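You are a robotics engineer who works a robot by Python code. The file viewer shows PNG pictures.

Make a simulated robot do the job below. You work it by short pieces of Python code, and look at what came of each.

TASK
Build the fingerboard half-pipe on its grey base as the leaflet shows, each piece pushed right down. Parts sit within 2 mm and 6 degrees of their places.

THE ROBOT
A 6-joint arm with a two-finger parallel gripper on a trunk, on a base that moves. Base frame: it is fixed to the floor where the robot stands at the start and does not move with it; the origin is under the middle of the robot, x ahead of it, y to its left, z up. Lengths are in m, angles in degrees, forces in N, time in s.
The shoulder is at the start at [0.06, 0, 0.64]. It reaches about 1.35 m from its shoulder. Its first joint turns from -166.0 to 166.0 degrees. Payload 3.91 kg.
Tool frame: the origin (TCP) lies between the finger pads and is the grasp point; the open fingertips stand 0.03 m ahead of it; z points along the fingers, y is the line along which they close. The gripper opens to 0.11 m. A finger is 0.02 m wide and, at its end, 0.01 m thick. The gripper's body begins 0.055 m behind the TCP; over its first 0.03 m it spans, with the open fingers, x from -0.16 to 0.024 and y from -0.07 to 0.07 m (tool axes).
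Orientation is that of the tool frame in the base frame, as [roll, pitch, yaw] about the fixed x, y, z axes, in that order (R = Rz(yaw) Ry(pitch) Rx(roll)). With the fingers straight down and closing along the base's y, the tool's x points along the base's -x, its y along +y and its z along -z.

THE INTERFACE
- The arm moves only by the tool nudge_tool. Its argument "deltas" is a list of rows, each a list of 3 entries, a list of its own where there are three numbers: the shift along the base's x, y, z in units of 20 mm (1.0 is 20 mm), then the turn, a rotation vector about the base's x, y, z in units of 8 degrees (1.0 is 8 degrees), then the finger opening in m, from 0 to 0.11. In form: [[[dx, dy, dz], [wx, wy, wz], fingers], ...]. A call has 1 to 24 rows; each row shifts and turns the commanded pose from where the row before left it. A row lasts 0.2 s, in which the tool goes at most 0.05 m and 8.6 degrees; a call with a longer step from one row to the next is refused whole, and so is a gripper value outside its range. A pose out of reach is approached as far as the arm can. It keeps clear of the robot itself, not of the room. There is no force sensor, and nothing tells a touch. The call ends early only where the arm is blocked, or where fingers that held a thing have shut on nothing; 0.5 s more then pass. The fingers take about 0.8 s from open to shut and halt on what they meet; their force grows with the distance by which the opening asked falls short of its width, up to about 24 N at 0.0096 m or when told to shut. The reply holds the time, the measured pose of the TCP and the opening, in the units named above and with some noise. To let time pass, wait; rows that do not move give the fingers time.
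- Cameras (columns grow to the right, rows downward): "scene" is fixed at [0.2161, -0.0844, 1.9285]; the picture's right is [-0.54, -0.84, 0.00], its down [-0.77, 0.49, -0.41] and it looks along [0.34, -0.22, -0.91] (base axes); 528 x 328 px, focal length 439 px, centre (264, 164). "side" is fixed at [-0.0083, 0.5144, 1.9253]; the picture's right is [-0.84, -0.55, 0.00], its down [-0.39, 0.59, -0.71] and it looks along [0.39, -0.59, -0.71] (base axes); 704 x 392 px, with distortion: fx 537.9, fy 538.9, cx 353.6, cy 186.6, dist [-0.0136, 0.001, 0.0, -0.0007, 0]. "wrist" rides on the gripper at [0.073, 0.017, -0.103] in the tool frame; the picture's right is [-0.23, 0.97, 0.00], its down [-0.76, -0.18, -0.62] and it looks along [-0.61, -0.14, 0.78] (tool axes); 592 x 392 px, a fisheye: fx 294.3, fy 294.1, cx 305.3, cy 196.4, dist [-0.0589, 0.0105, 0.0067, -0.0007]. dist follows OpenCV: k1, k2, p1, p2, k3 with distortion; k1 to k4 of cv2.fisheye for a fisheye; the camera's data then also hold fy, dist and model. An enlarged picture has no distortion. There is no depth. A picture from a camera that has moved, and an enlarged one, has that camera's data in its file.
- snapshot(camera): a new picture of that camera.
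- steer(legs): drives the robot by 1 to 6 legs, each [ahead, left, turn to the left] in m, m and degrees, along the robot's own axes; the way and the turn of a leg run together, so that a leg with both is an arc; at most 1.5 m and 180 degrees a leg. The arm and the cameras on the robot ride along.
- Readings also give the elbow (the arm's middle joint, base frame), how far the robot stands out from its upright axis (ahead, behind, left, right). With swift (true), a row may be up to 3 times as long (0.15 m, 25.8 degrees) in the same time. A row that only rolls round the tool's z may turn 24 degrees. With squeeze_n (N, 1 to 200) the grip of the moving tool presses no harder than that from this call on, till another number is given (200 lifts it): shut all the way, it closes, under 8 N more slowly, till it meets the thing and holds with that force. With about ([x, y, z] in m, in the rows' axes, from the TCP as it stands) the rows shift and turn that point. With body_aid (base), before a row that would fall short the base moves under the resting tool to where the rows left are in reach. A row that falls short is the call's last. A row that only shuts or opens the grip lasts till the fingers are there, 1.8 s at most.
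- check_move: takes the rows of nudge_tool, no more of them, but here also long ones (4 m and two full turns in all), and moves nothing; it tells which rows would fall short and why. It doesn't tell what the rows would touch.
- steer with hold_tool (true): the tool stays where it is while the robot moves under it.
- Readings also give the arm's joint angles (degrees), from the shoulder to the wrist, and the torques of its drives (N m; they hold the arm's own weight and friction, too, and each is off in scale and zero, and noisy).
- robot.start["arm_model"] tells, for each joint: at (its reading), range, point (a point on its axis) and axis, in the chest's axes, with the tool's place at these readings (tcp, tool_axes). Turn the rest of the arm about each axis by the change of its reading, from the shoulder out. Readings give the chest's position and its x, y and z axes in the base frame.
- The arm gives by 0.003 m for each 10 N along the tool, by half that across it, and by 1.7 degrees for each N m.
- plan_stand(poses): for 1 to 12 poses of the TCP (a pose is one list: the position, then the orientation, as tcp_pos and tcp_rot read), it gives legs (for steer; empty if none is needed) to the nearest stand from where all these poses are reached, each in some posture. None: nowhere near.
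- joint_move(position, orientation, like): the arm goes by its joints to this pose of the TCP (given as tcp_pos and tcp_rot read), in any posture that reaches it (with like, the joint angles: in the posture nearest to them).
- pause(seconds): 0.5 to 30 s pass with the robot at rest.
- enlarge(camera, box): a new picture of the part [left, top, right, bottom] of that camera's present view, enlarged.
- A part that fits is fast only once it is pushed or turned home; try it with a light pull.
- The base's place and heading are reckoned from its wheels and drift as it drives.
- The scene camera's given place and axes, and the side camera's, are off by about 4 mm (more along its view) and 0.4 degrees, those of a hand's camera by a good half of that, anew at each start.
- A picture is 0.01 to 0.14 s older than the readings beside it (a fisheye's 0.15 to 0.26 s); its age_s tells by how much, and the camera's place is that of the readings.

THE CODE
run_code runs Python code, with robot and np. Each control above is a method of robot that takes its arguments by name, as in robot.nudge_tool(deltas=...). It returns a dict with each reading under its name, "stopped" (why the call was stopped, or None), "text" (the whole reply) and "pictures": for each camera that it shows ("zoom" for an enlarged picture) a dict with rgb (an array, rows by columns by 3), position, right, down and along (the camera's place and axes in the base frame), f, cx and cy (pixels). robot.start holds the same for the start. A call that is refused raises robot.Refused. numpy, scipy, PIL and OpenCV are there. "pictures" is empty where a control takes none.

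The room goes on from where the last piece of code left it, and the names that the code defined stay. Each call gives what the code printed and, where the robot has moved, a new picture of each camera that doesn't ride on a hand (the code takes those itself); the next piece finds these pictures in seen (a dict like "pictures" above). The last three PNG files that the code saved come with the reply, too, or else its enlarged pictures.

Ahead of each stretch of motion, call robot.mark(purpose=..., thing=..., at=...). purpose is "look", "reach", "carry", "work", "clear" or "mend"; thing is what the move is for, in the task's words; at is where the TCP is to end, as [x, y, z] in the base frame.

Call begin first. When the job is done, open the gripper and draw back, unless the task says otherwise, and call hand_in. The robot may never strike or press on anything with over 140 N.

Request:
begin()

```text
The code runs in /workdir/runs/start0.
time_s: 0.0
tcp_pos: [0.2299, -0.5482, 1.122]
tcp_rot: [-179.9, -0.1, 179.9]
width: 0.1098
joint angles: [72.8, -1.6, 0.0, 86.6, 0.0, 94.9, -72.8]
joint torques: [-1.54, -25.56, -1.07, -19.17, 0.38, -0.12, 0.07]
elbow: [0.0692, -0.0263, 1.2347]
robot x, y, heading: [-0.0006, 0.0001, -0.1]
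stands out: [0.393, 0.305, 0.305, 0.618]
chest position: [0.0618, -0.0022, 0.6387]
chest axes: [[1.0, 0.0, -0.0015], [0.0, 1.0, 0.0018], [0.0015, -0.0018, 1.0]]
at 0 s; pictures: scene, side
```

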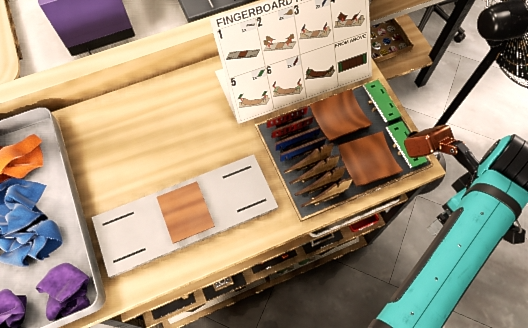

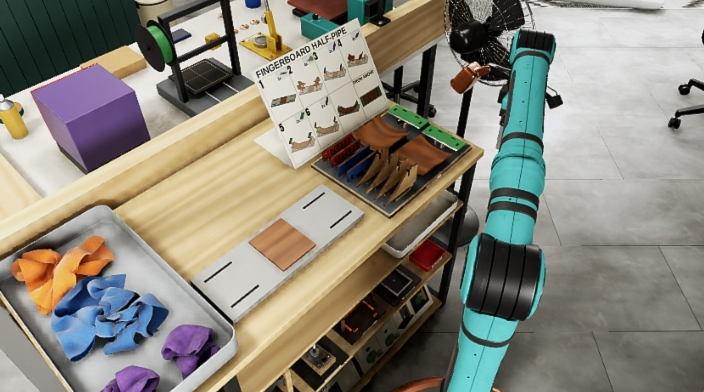

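```python
from PIL import Image
import json
print(robot.start.keys())
print(robot.start['arm_model'])
def save(p,name):
    Image.fromarray(np.asarray(p['rgb']).astype(np.uint8)).save(name)
r=robot.enlarge(camera='scene',box=[205,0,385,125]); z=r['pictures']['zoom']; print({k:v for k,v in z.items() if k!='rgb'}, z['rgb'].shape); save(z,'leaf_scene.png')
r=robot.enlarge(camera='side',box=[245,10,405,170]); z=r['pictures']['zoom']; save(z,'leaf_side.png')
r=robot.enlarge(camera='scene',box=[250,70,440,225]); z=r['pictures']['zoom']; save(z,'tray_scene.png')
```

```text
dict_keys(['stopped', 'text', 'time_s', 'tcp_pos', 'tcp_rot', 'width', 'joint angles', 'joint torques', 'elbow', 'robot x, y, heading', 'stands out', 'chest position', 'chest axes', 'pictures', 'arm_model'])
{'at': [72.81, -1.61, 0.0, 86.59, -0.03, 94.85, -72.78], 'range': [[-164.0, 164.0], [-84.0, 118.0], [0.0, 0.0], [2.0, 147.0], [-164.0, 164.0], [-115.0, 115.0], [-172.0, 172.0]], 'point': [[-0.0007, 0.0009, -0.1494], [-0.001, 0.0012, 0.0006], [-0.0027, 0.0063, 0.1784], [0.0069, -0.026, 0.5945], [0.0571, -0.1886, 0.6563], [0.1667, -0.5427, 0.6897], [0.1668, -0.543, 0.6197]], 'axis': [[0.0015, -0.0018, -1.0], [0.9553, 0.2956, 0.0009], [0.0, 0.0, 0.0], [0.9553, 0.2956, 0.0009], [0.2943, -0.9515, 0.0898], [0.9553, 0.2956, 0.0004], [0.0019, -0.0048, -1.0]], 'slides': [False, False, False, False, False, False, False], 'tcp': [0.1671, -0.5437, 0.4847], 'tool_axes': [[-1.0, 0.0004, -0.0019], [0.0004, 1.0, -0.0048], [0.0019, -0.0048, -1.0]]}
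{'position': array([ 0.2161, -0.0844,  1.9285]), 'right': array([-0.5398, -0.8418,  0.    ]), 'down': array([-0.7679,  0.4924, -0.4096]), 'along': array([ 0.3448, -0.2211, -0.9122]), 'f': 1150.9, 'cx': 182.7, 'cy': 430.3, 'age_s': 0.036} (328, 528, 3)
at 0 s; pictures: leaf_scene.png, leaf_side.png, tray_scene.png
```

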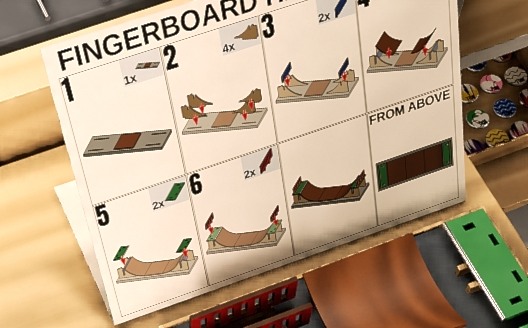

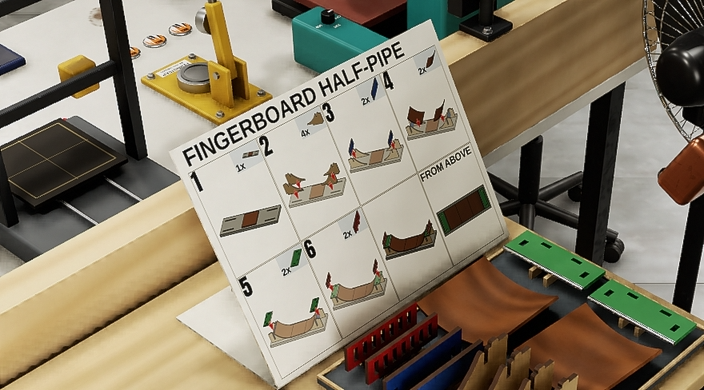

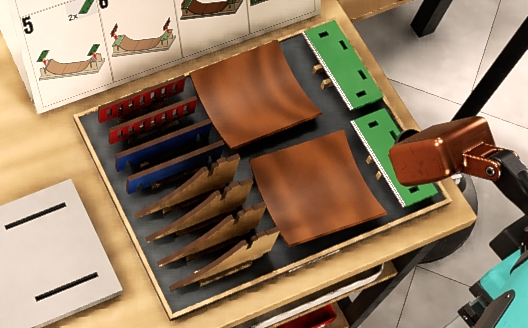

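```python
def zoom(cam,box,name=None,scale=2):
    r=robot.enlarge(camera=cam,box=box); z=r['pictures']['zoom']
    if name:
        im=Image.fromarray(np.asarray(z['rgb']).astype(np.uint8))
        if scale!=1: im=im.resize((int(im.width*scale),int(im.height*scale)),Image.LANCZOS)
        im.save(name)
    return z
z=zoom('scene',[218,15,306,70],'a.png')
z=zoom('scene',[285,-10+10,373,55],'b.png')
z=zoom('scene',[228,58,316,113],'c.png')
```

```text
at 0 s; pictures: a.png, b.png, c.png
```

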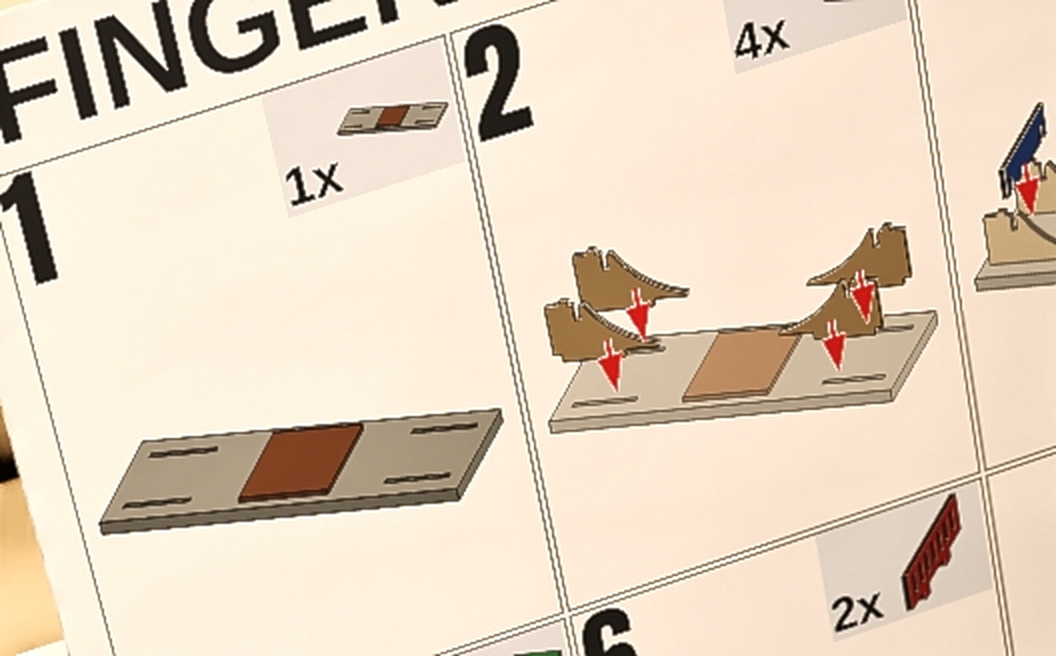

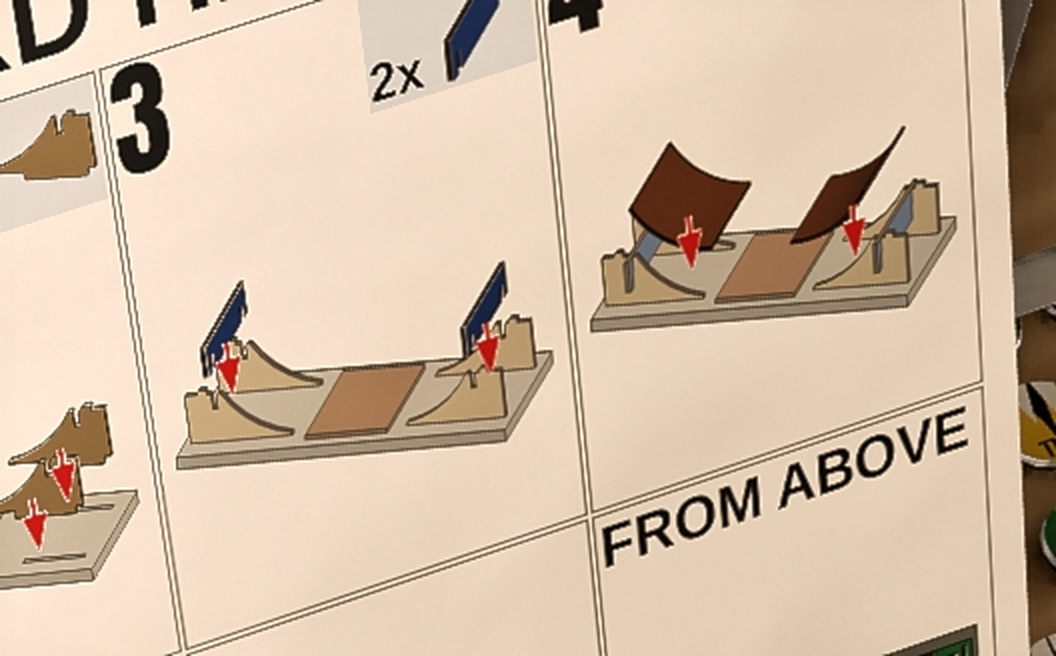

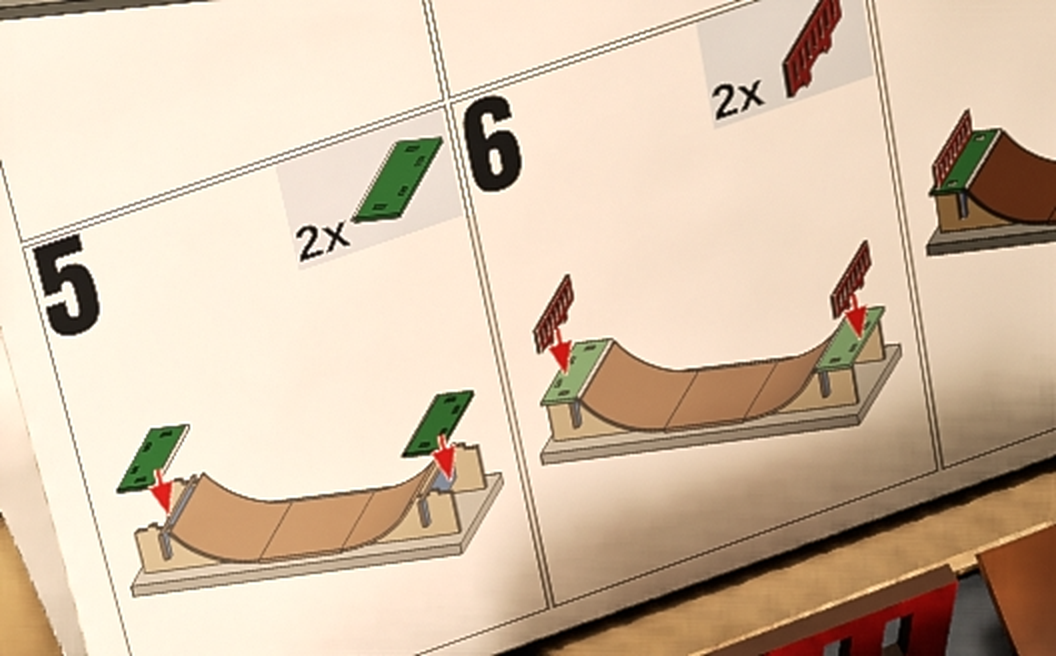

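```python
z=zoom('scene',[295,40,383,95],'a.png')
z=zoom('scene',[262,105,350,160],'b.png')
z=zoom('scene',[275,150,363,215],'c.png')
```

```text
at 0 s; pictures: a.png, b.png, c.png
```

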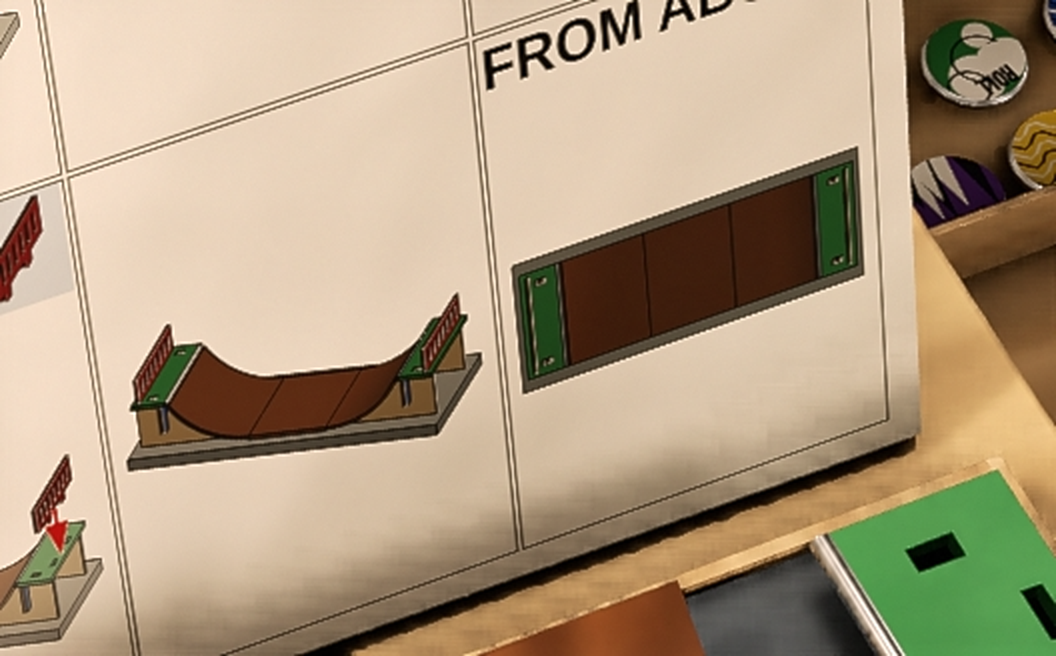

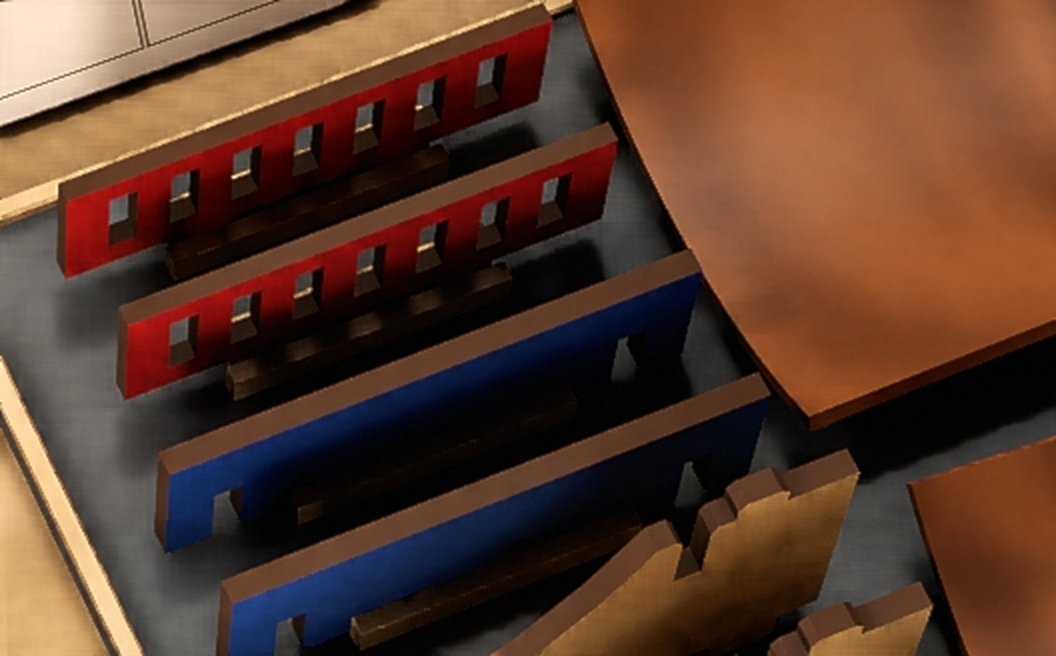

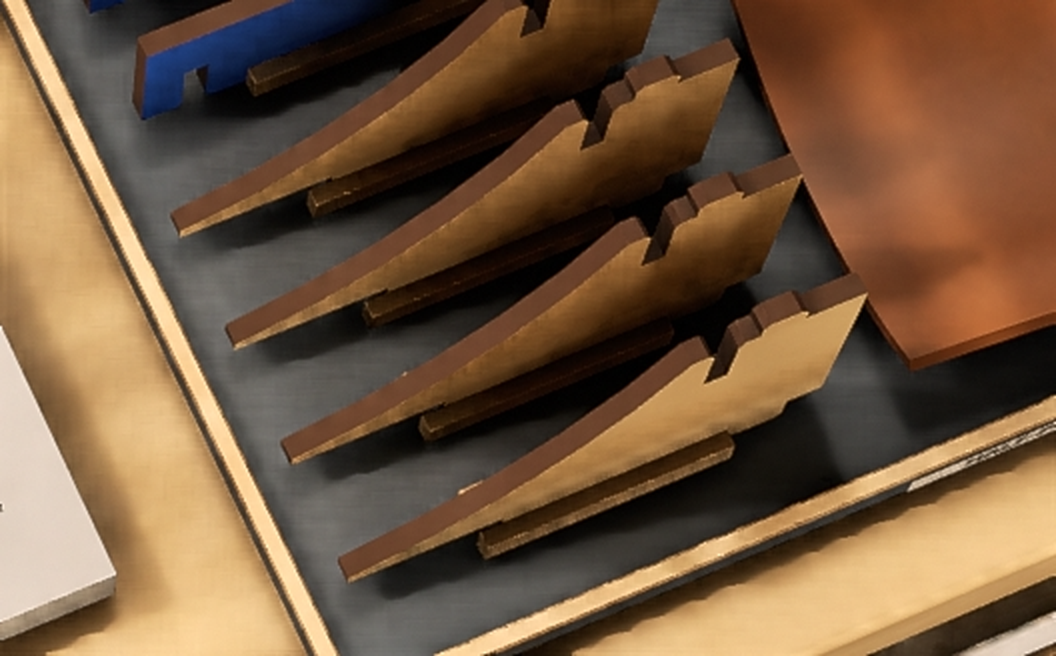

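```python
z=zoom('side',[310,130,427,195],'a.png',1.6)
z=zoom('side',[330,150,447,220],'b.png',1.6)
z=zoom('side',[355,100,480,175],'c.png',1.6)
```

```text
at 0 s; pictures: a.png, b.png, c.png
```

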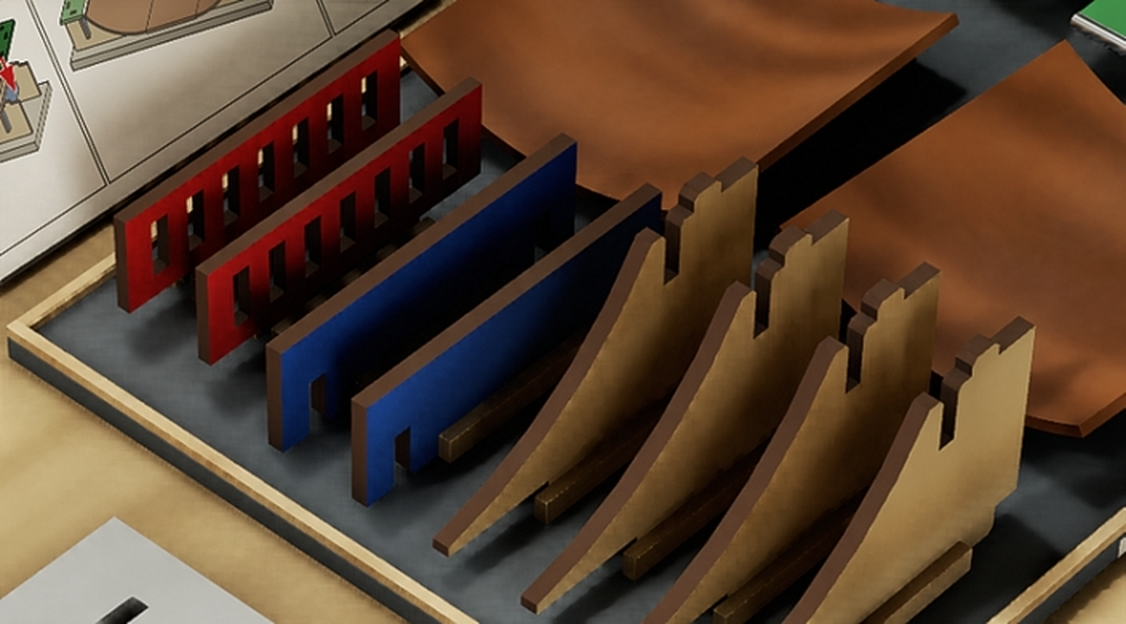

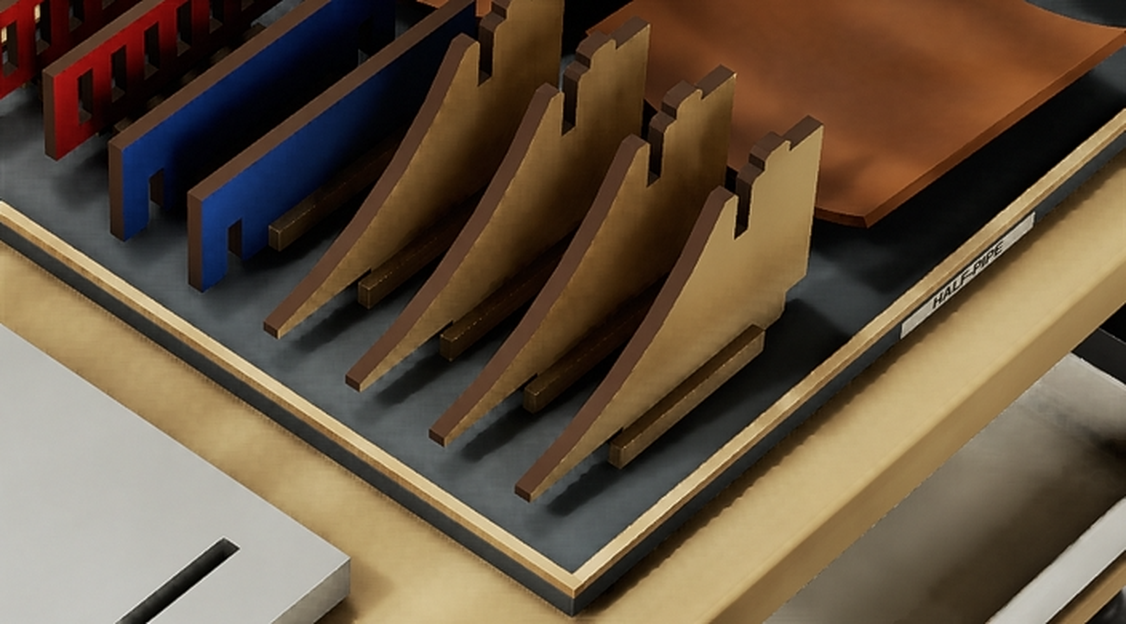

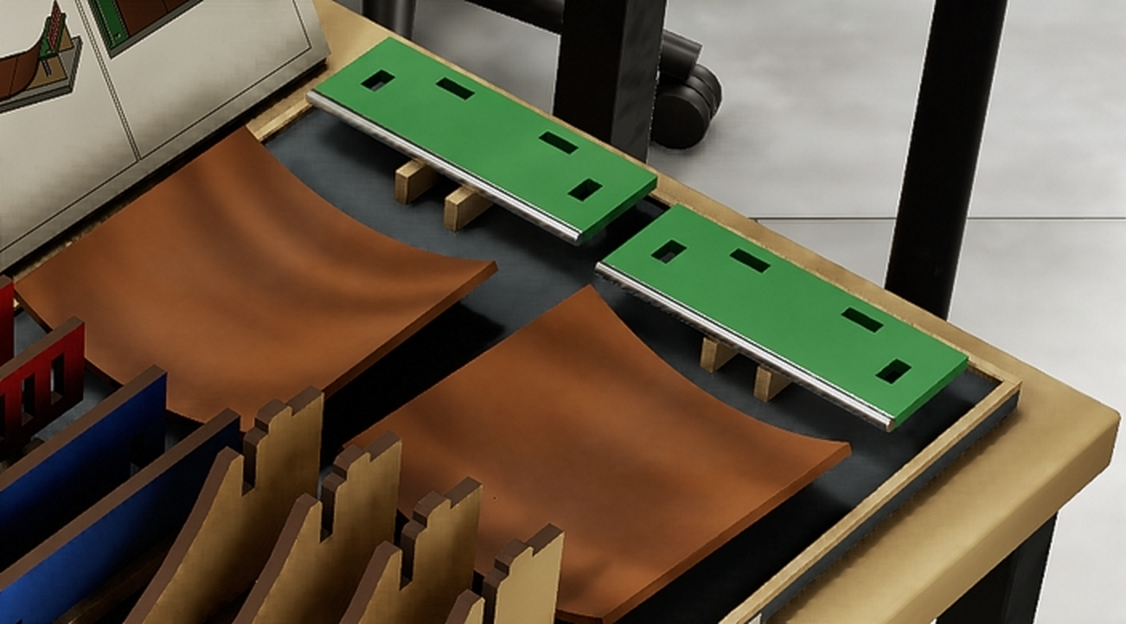

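```python
z=zoom('scene',[85,145,290,280],'a.png',2)
z=zoom('side',[180,178,380,325],'b.png',1.6)
r=robot.snapshot(camera='wrist'); w=r['pictures']['wrist']; print({k:v for k,v in w.items() if k!='rgb'}); print({k:v for k,v in r.items() if k!='pictures'})
Image.fromarray(w['rgb']).resize((1184,784),Image.LANCZOS).save('c.png')
```

```text
{'position': array([ 0.1574, -0.531 ,  1.2239]), 'right': array([ 0.2281,  0.9736, -0.0017]), 'down': array([ 0.7621, -0.1775,  0.6226]), 'along': array([ 0.6059, -0.1434, -0.7825]), 'f': 294.3, 'cx': 305.3, 'cy': 196.4, 'fy': 294.1, 'dist': array([-0.0589,  0.0105,  0.0067, -0.0007]), 'model': 'fisheye', 'age_s': 0.205}
{'stopped': None, 'text': 'taken', 'taken': ''}
at 0 s; pictures: a.png, b.png, c.png
```

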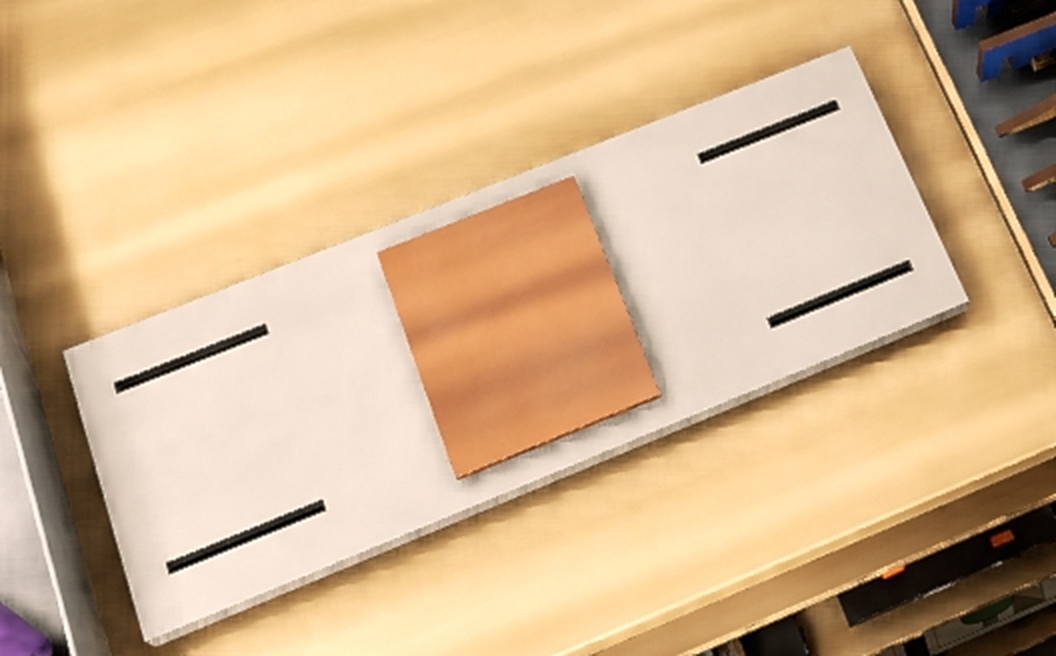

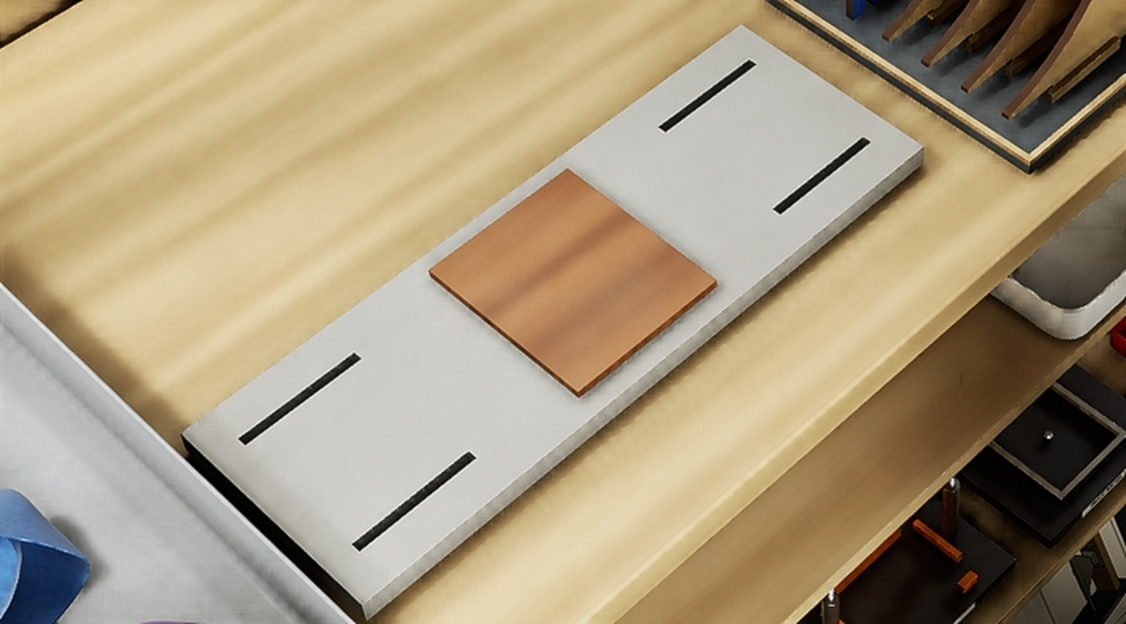

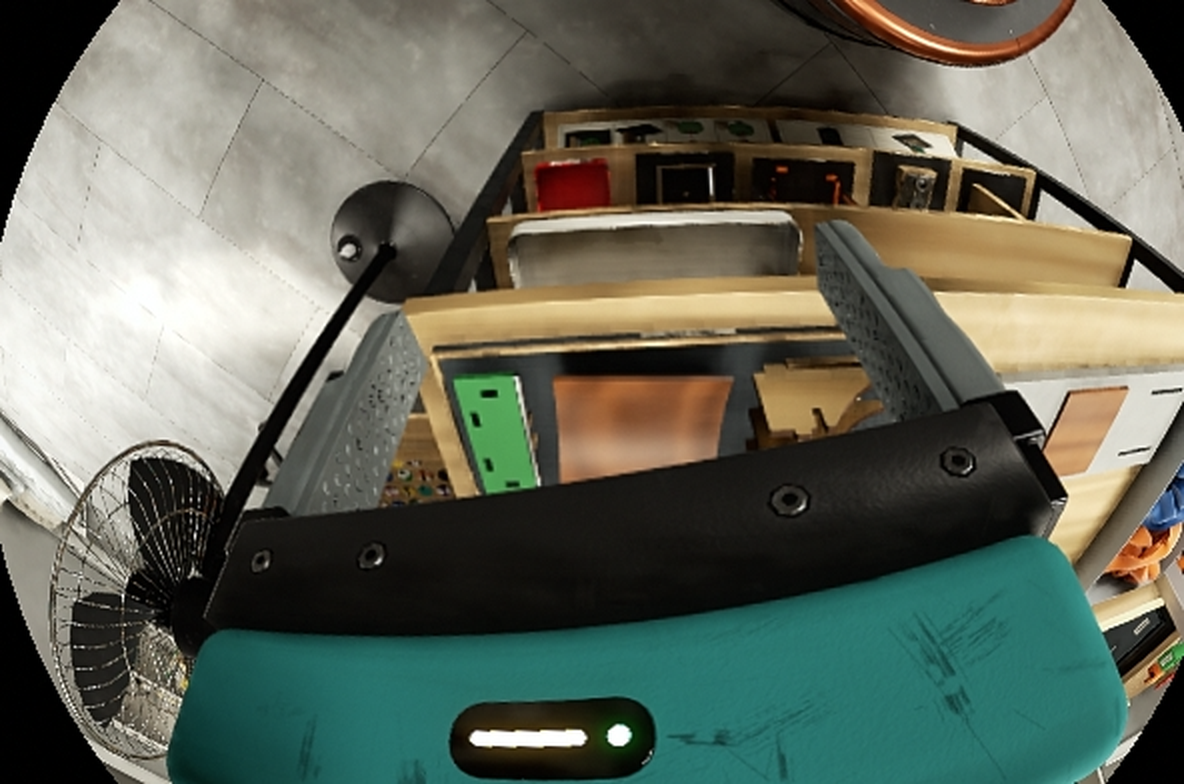

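```python
z=zoom('scene',[385,105,528,250],'a.png',2)
z=zoom('side',[430,20,600,160],'b.png',1.6)
z=zoom('side',[300,0,704,392],'c.png',1.6)
```

```text
at 0 s; pictures: a.png, b.png, c.png
```

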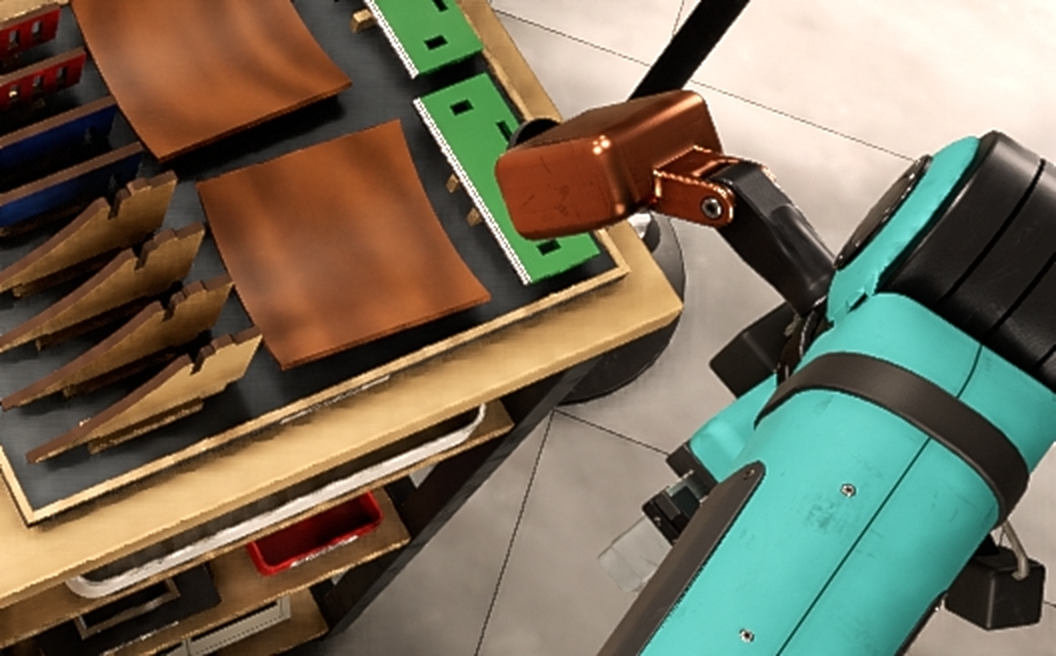

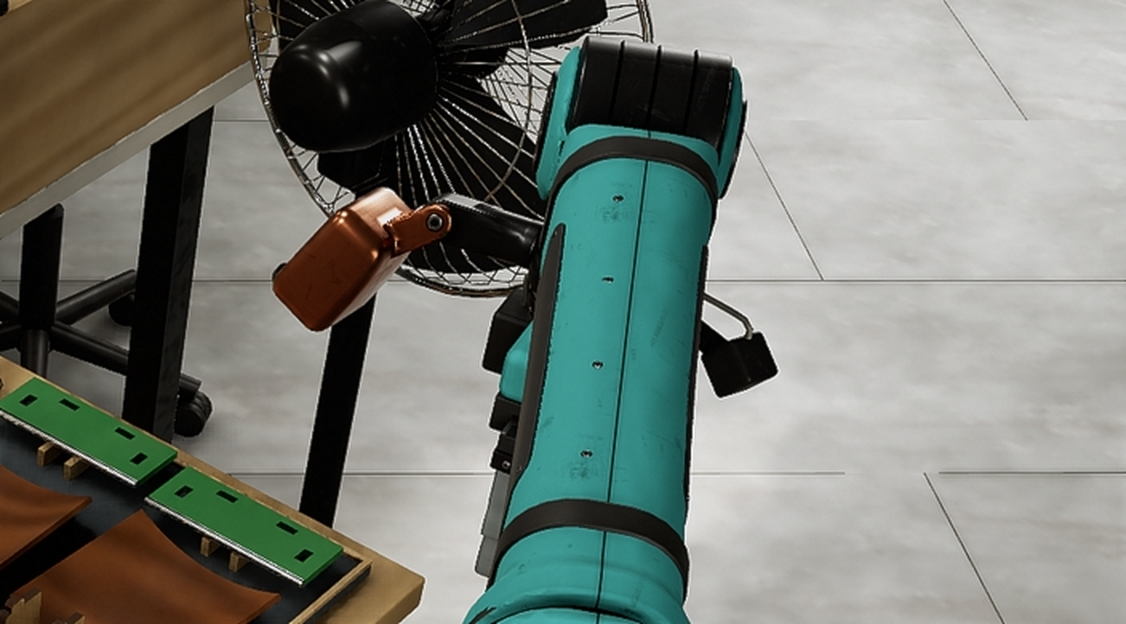

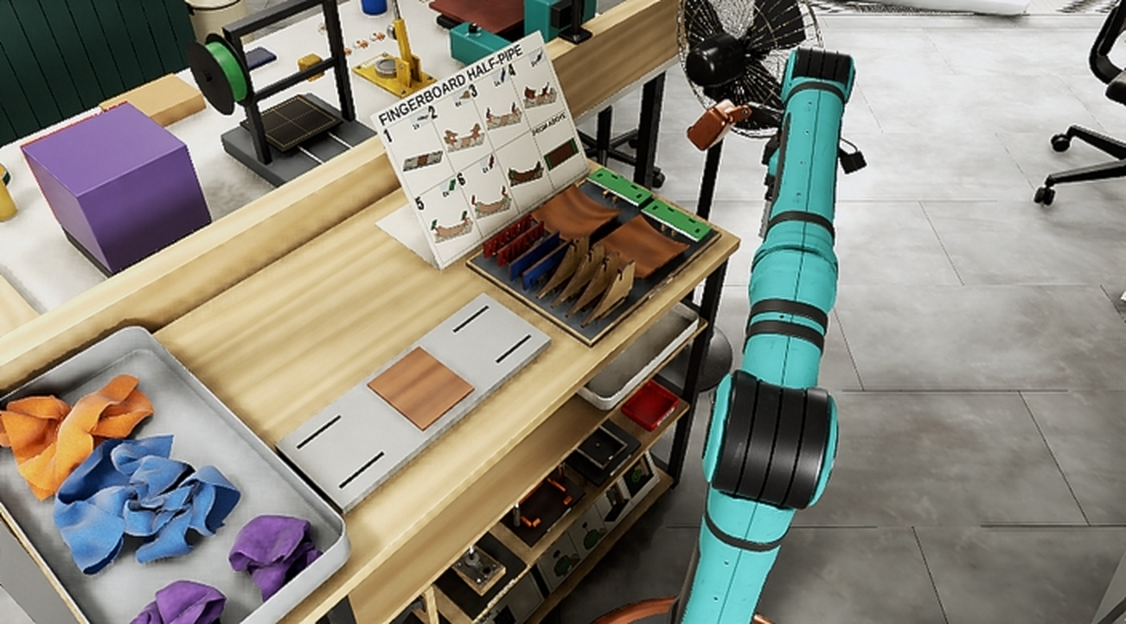

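```python
import cv2
from scipy.spatial.transform import Rotation as Rot
from scipy.optimize import least_squares
np.set_printoptions(precision=4,suppress=True,linewidth=160)
def camR(p):
    R=np.array([p['right'],p['down'],p['along']],float)
    u,s,vt=np.linalg.svd(R); return u@vt
def proj(p,X):
    X=np.atleast_2d(np.asarray(X,float)); c=(X-np.asarray(p['position']))@camR(p).T
    fy=p.get('fy',p['f'])
    if p.get('model')=='fisheye':
        r=np.hypot(c[:,0],c[:,1]); th=np.arctan2(r,c[:,2]); k=p['dist']
        td=th*(1+k[0]*th**2+k[1]*th**4+k[2]*th**6+k[3]*th**8); s=td/np.maximum(r,1e-12)
        return np.c_[p['f']*c[:,0]*s+p['cx'],fy*c[:,1]*s+p['cy']]
    x=c[:,0]/c[:,2]; y=c[:,1]/c[:,2]
    if 'dist' in p and p['dist'] is not None and len(p['dist'])==5:
        k1,k2,p1,p2,k3=p['dist']; r2=x*x+y*y; d=1+k1*r2+k2*r2**2+k3*r2**3
        x,y=x*d+2*p1*x*y+p2*(r2+2*x*x), y*d+p1*(r2+2*y*y)+2*p2*x*y
    return np.c_[p['f']*x+p['cx'],fy*y+p['cy']]
def ray(p,uv):
    fy=p.get('fy',p['f']); x=(uv[0]-p['cx'])/p['f']; y=(uv[1]-p['cy'])/fy
    if p.get('model')=='fisheye':
        td=np.hypot(x,y); k=p['dist']; th=td
        for _ in range(20): th=td/(1+k[0]*th**2+k[1]*th**4+k[2]*th**6+k[3]*th**8)
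        d=np.array([x/td*np.sin(th),y/td*np.sin(th),np.cos(th)])
    else: d=np.array([x,y,1.])
    d=camR(p).T@d; return np.asarray(p['position'],float),d/np.linalg.norm(d)
def onz(p,uv,z):
    o,d=ray(p,uv); return o+d*(z-o[2])/d[2]
def tri(obs):
    A=np.zeros((3,3));b=np.zeros(3);rs=[ray(p,uv) for p,uv in obs]
    for o,d in rs:
        M=np.eye(3)-np.outer(d,d);A+=M;b+=M@o
    X=np.linalg.solve(A,b)
    return X,[np.linalg.norm(np.cross(X-o,d)) for o,d in rs]
zs=zoom('scene',[85,145,290,280]); zd=zoom('side',[180,178,380,325])
print({k:v for k,v in zs.items() if k!='rgb'});print({k:v for k,v in zd.items() if k!='rgb'},zd['rgb'].shape)
S=[(64,351),(850,46),(968,301),(145,640),(378,252),(574,176),(660,395),(457,476)]
D=[(181,434),(742,25),(923,148),(363,605),(429,271),(567,168),(717,283),(579,391)]
for s,d in zip(S,D):
    print(tri([(zs,np.array(s)/2),(zd,np.array(d)/1.6)]))
```

```text
{'position': array([ 0.2161, -0.0844,  1.9285]), 'right': array([-0.5398, -0.8418,  0.    ]), 'down': array([-0.7679,  0.4924, -0.4096]), 'along': array([ 0.3448, -0.2211, -0.9122]), 'f': 1065.6, 'cx': 449.9, 'cy': 46.2, 'age_s': 0.036}
{'position': array([-0.0083,  0.5144,  1.9253]), 'right': array([-0.837 , -0.5472,  0.    ]), 'down': array([-0.3859,  0.5903, -0.709 ]), 'along': array([ 0.3879, -0.5934, -0.7053]), 'f': 1428.9, 'cx': 547.7, 'cy': 22.7, 'age_s': 0.027} (390, 704, 3)
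(array([0.7256, 0.1012, 0.8694]), [np.float64(0.0005905873141283956), np.float64(0.0005905873141285378)])
(array([ 0.6528, -0.3331,  0.8709]), [np.float64(0.001346069398335689), np.float64(0.001346069398335641)])
(array([ 0.4955, -0.3071,  0.8692]), [np.float64(0.0013719967001055134), np.float64(0.0013719967001055123)])
(array([0.5675, 0.127 , 0.8696]), [np.float64(0.001086527801218864), np.float64(0.0010865278012187312)])
(array([ 0.6839, -0.0602,  0.875 ]), [np.float64(0.0008280227601255953), np.float64(0.0008280227601253542)])
(array([ 0.6653, -0.1674,  0.8772]), [np.float64(0.0006653187941459645), np.float64(0.0006653187941460516)])
(array([ 0.5369, -0.1462,  0.8745]), [np.float64(0.001279488690401175), np.float64(0.0012794886904009877)])
(array([ 0.5551, -0.0395,  0.8763]), [np.float64(0.001163241038720653), np.float64(0.0011632410387209084)])
at 0 s; pictures: 020_zoom.png, 021_zoom.png
```

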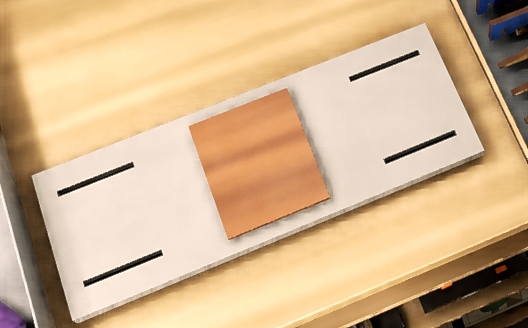

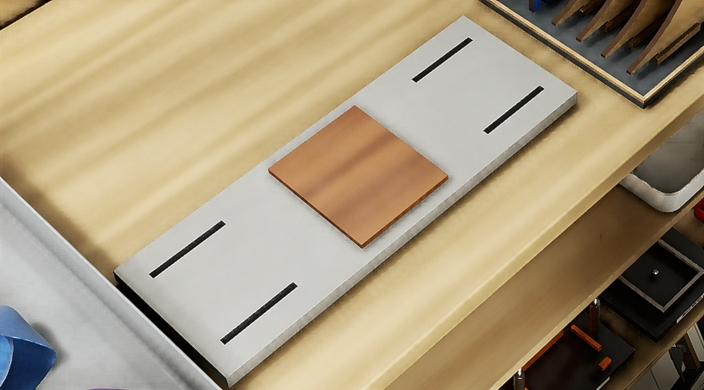

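```python
import time
def mosaic(cam,box):
    p0=robot.start['pictures'][cam]; H,W=p0['rgb'].shape[:2]
    F=p0['f']*6; tw,th=W/6,H/6
    x0,y0,x1,y1=box
    M={k:p0[k] for k in ('position','right','down','along')}
    M.update(f=F,cx=(p0['cx']-x0)*6,cy=(p0['cy']-y0)*6)
    w,h=int((x1-x0)*6),int((y1-y0)*6)
    acc=np.zeros((h,w,3),np.float32);ws=np.zeros((h,w),np.float32)
    nx=max(1,int(np.ceil((x1-x0-tw)/(tw*0.85)))+1);ny=max(1,int(np.ceil((y1-y0-th)/(th*0.85)))+1)
    for xx in np.linspace(x0,max(x0,x1-tw),nx):
        for yy in np.linspace(y0,max(y0,y1-th),ny):
            z=robot.enlarge(camera=cam,box=[float(xx),float(yy),float(min(W,xx+tw)),float(min(H,yy+th))])['pictures']['zoom']
            K1=np.array([[z['f'],0,z['cx']-.5],[0,z['f'],z['cy']-.5],[0,0,1]]);K0=np.array([[F,0,M['cx']-.5],[0,F,M['cy']-.5],[0,0,1]])
            Hm=K0@camR(M)@camR(z).T@np.linalg.inv(K1)
            hh,ww=z['rgb'].shape[:2]
            wt=np.outer(np.minimum(np.arange(hh)+1,hh-np.arange(hh)),np.minimum(np.arange(ww)+1,ww-np.arange(ww))).astype(np.float32)**2
            wi=cv2.warpPerspective(wt,Hm,(w,h));im=cv2.warpPerspective(z['rgb'].astype(np.float32),Hm,(w,h),flags=cv2.INTER_CUBIC,borderMode=cv2.BORDER_REPLICATE)
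            acc+=im*wi[...,None];ws+=wi
    M['rgb']=np.clip(acc/np.maximum(ws,1e-6)[...,None],0,255).astype(np.uint8);return M
t=time.time()
MS=mosaic('scene',[85,70,440,285]);MD=mosaic('side',[180,95,480,330]);print(time.time()-t)
save(MS,'ms.png');save(MD,'md.png')
```

```text
25.815017700195312
at 0 s; pictures: md.png
```

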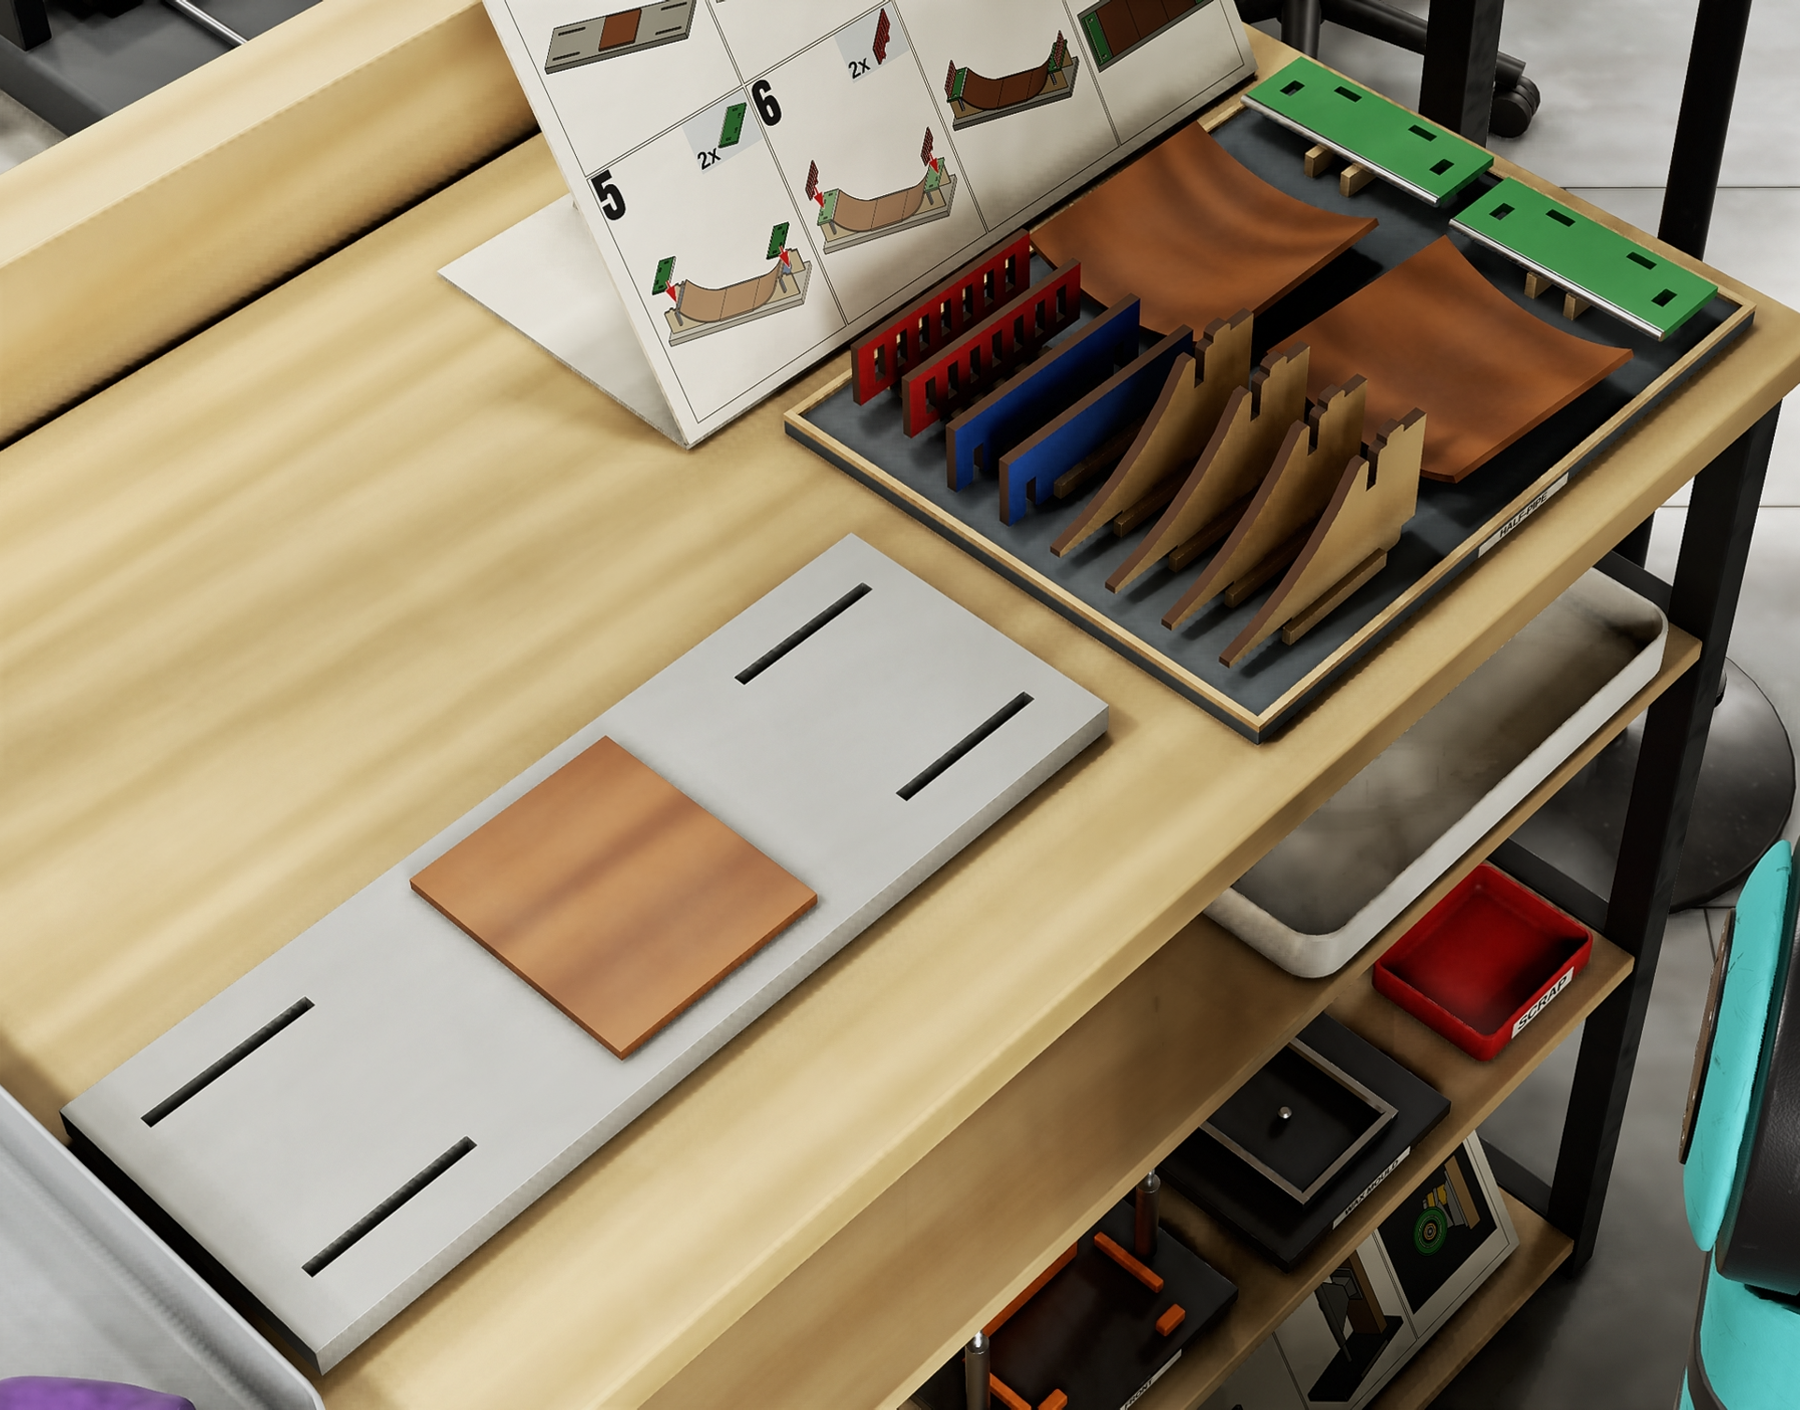

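```python
from PIL import ImageDraw
def crop(p,box,s,name,pts=None,lines=None,gamma=1.0,grid=None):
    a=np.asarray(p['rgb'])
    if gamma!=1: a=(255*(a/255.)**gamma).astype(np.uint8)
    x0,y0,x1,y1=[int(round(v)) for v in box]
    im=Image.fromarray(a).crop((x0,y0,x1,y1)).resize((int((x1-x0)*s),int((y1-y0)*s)),Image.BICUBIC)
    d=ImageDraw.Draw(im)
    if pts is not None:
        for u,v in (proj(p,pts)-[x0,y0])*s: d.ellipse([u-2,v-2,u+2,v+2],outline=(0,255,255))
    if lines is not None:
        for L in lines:
            L=np.asarray(L,float)
            if p.get('model')=='fisheye': L=np.concatenate([np.linspace(L[i],L[i+1],8) for i in range(len(L)-1)])
            q=(proj(p,L)-[x0,y0])*s-.5; d.line([tuple(v) for v in q],fill=(0,255,255),width=1)
    if name: im.save(name)
    return im
crop(MS,[1000,180,1660,920],2,'a.png',gamma=.7)
crop(MD,[770,200,1460,760],2,'b.png',gamma=.7)
crop(MS,[1320,40,2120,740],2,'c.png',gamma=.7)
```

```text
at 0 s; pictures: a.png, b.png, c.png
```

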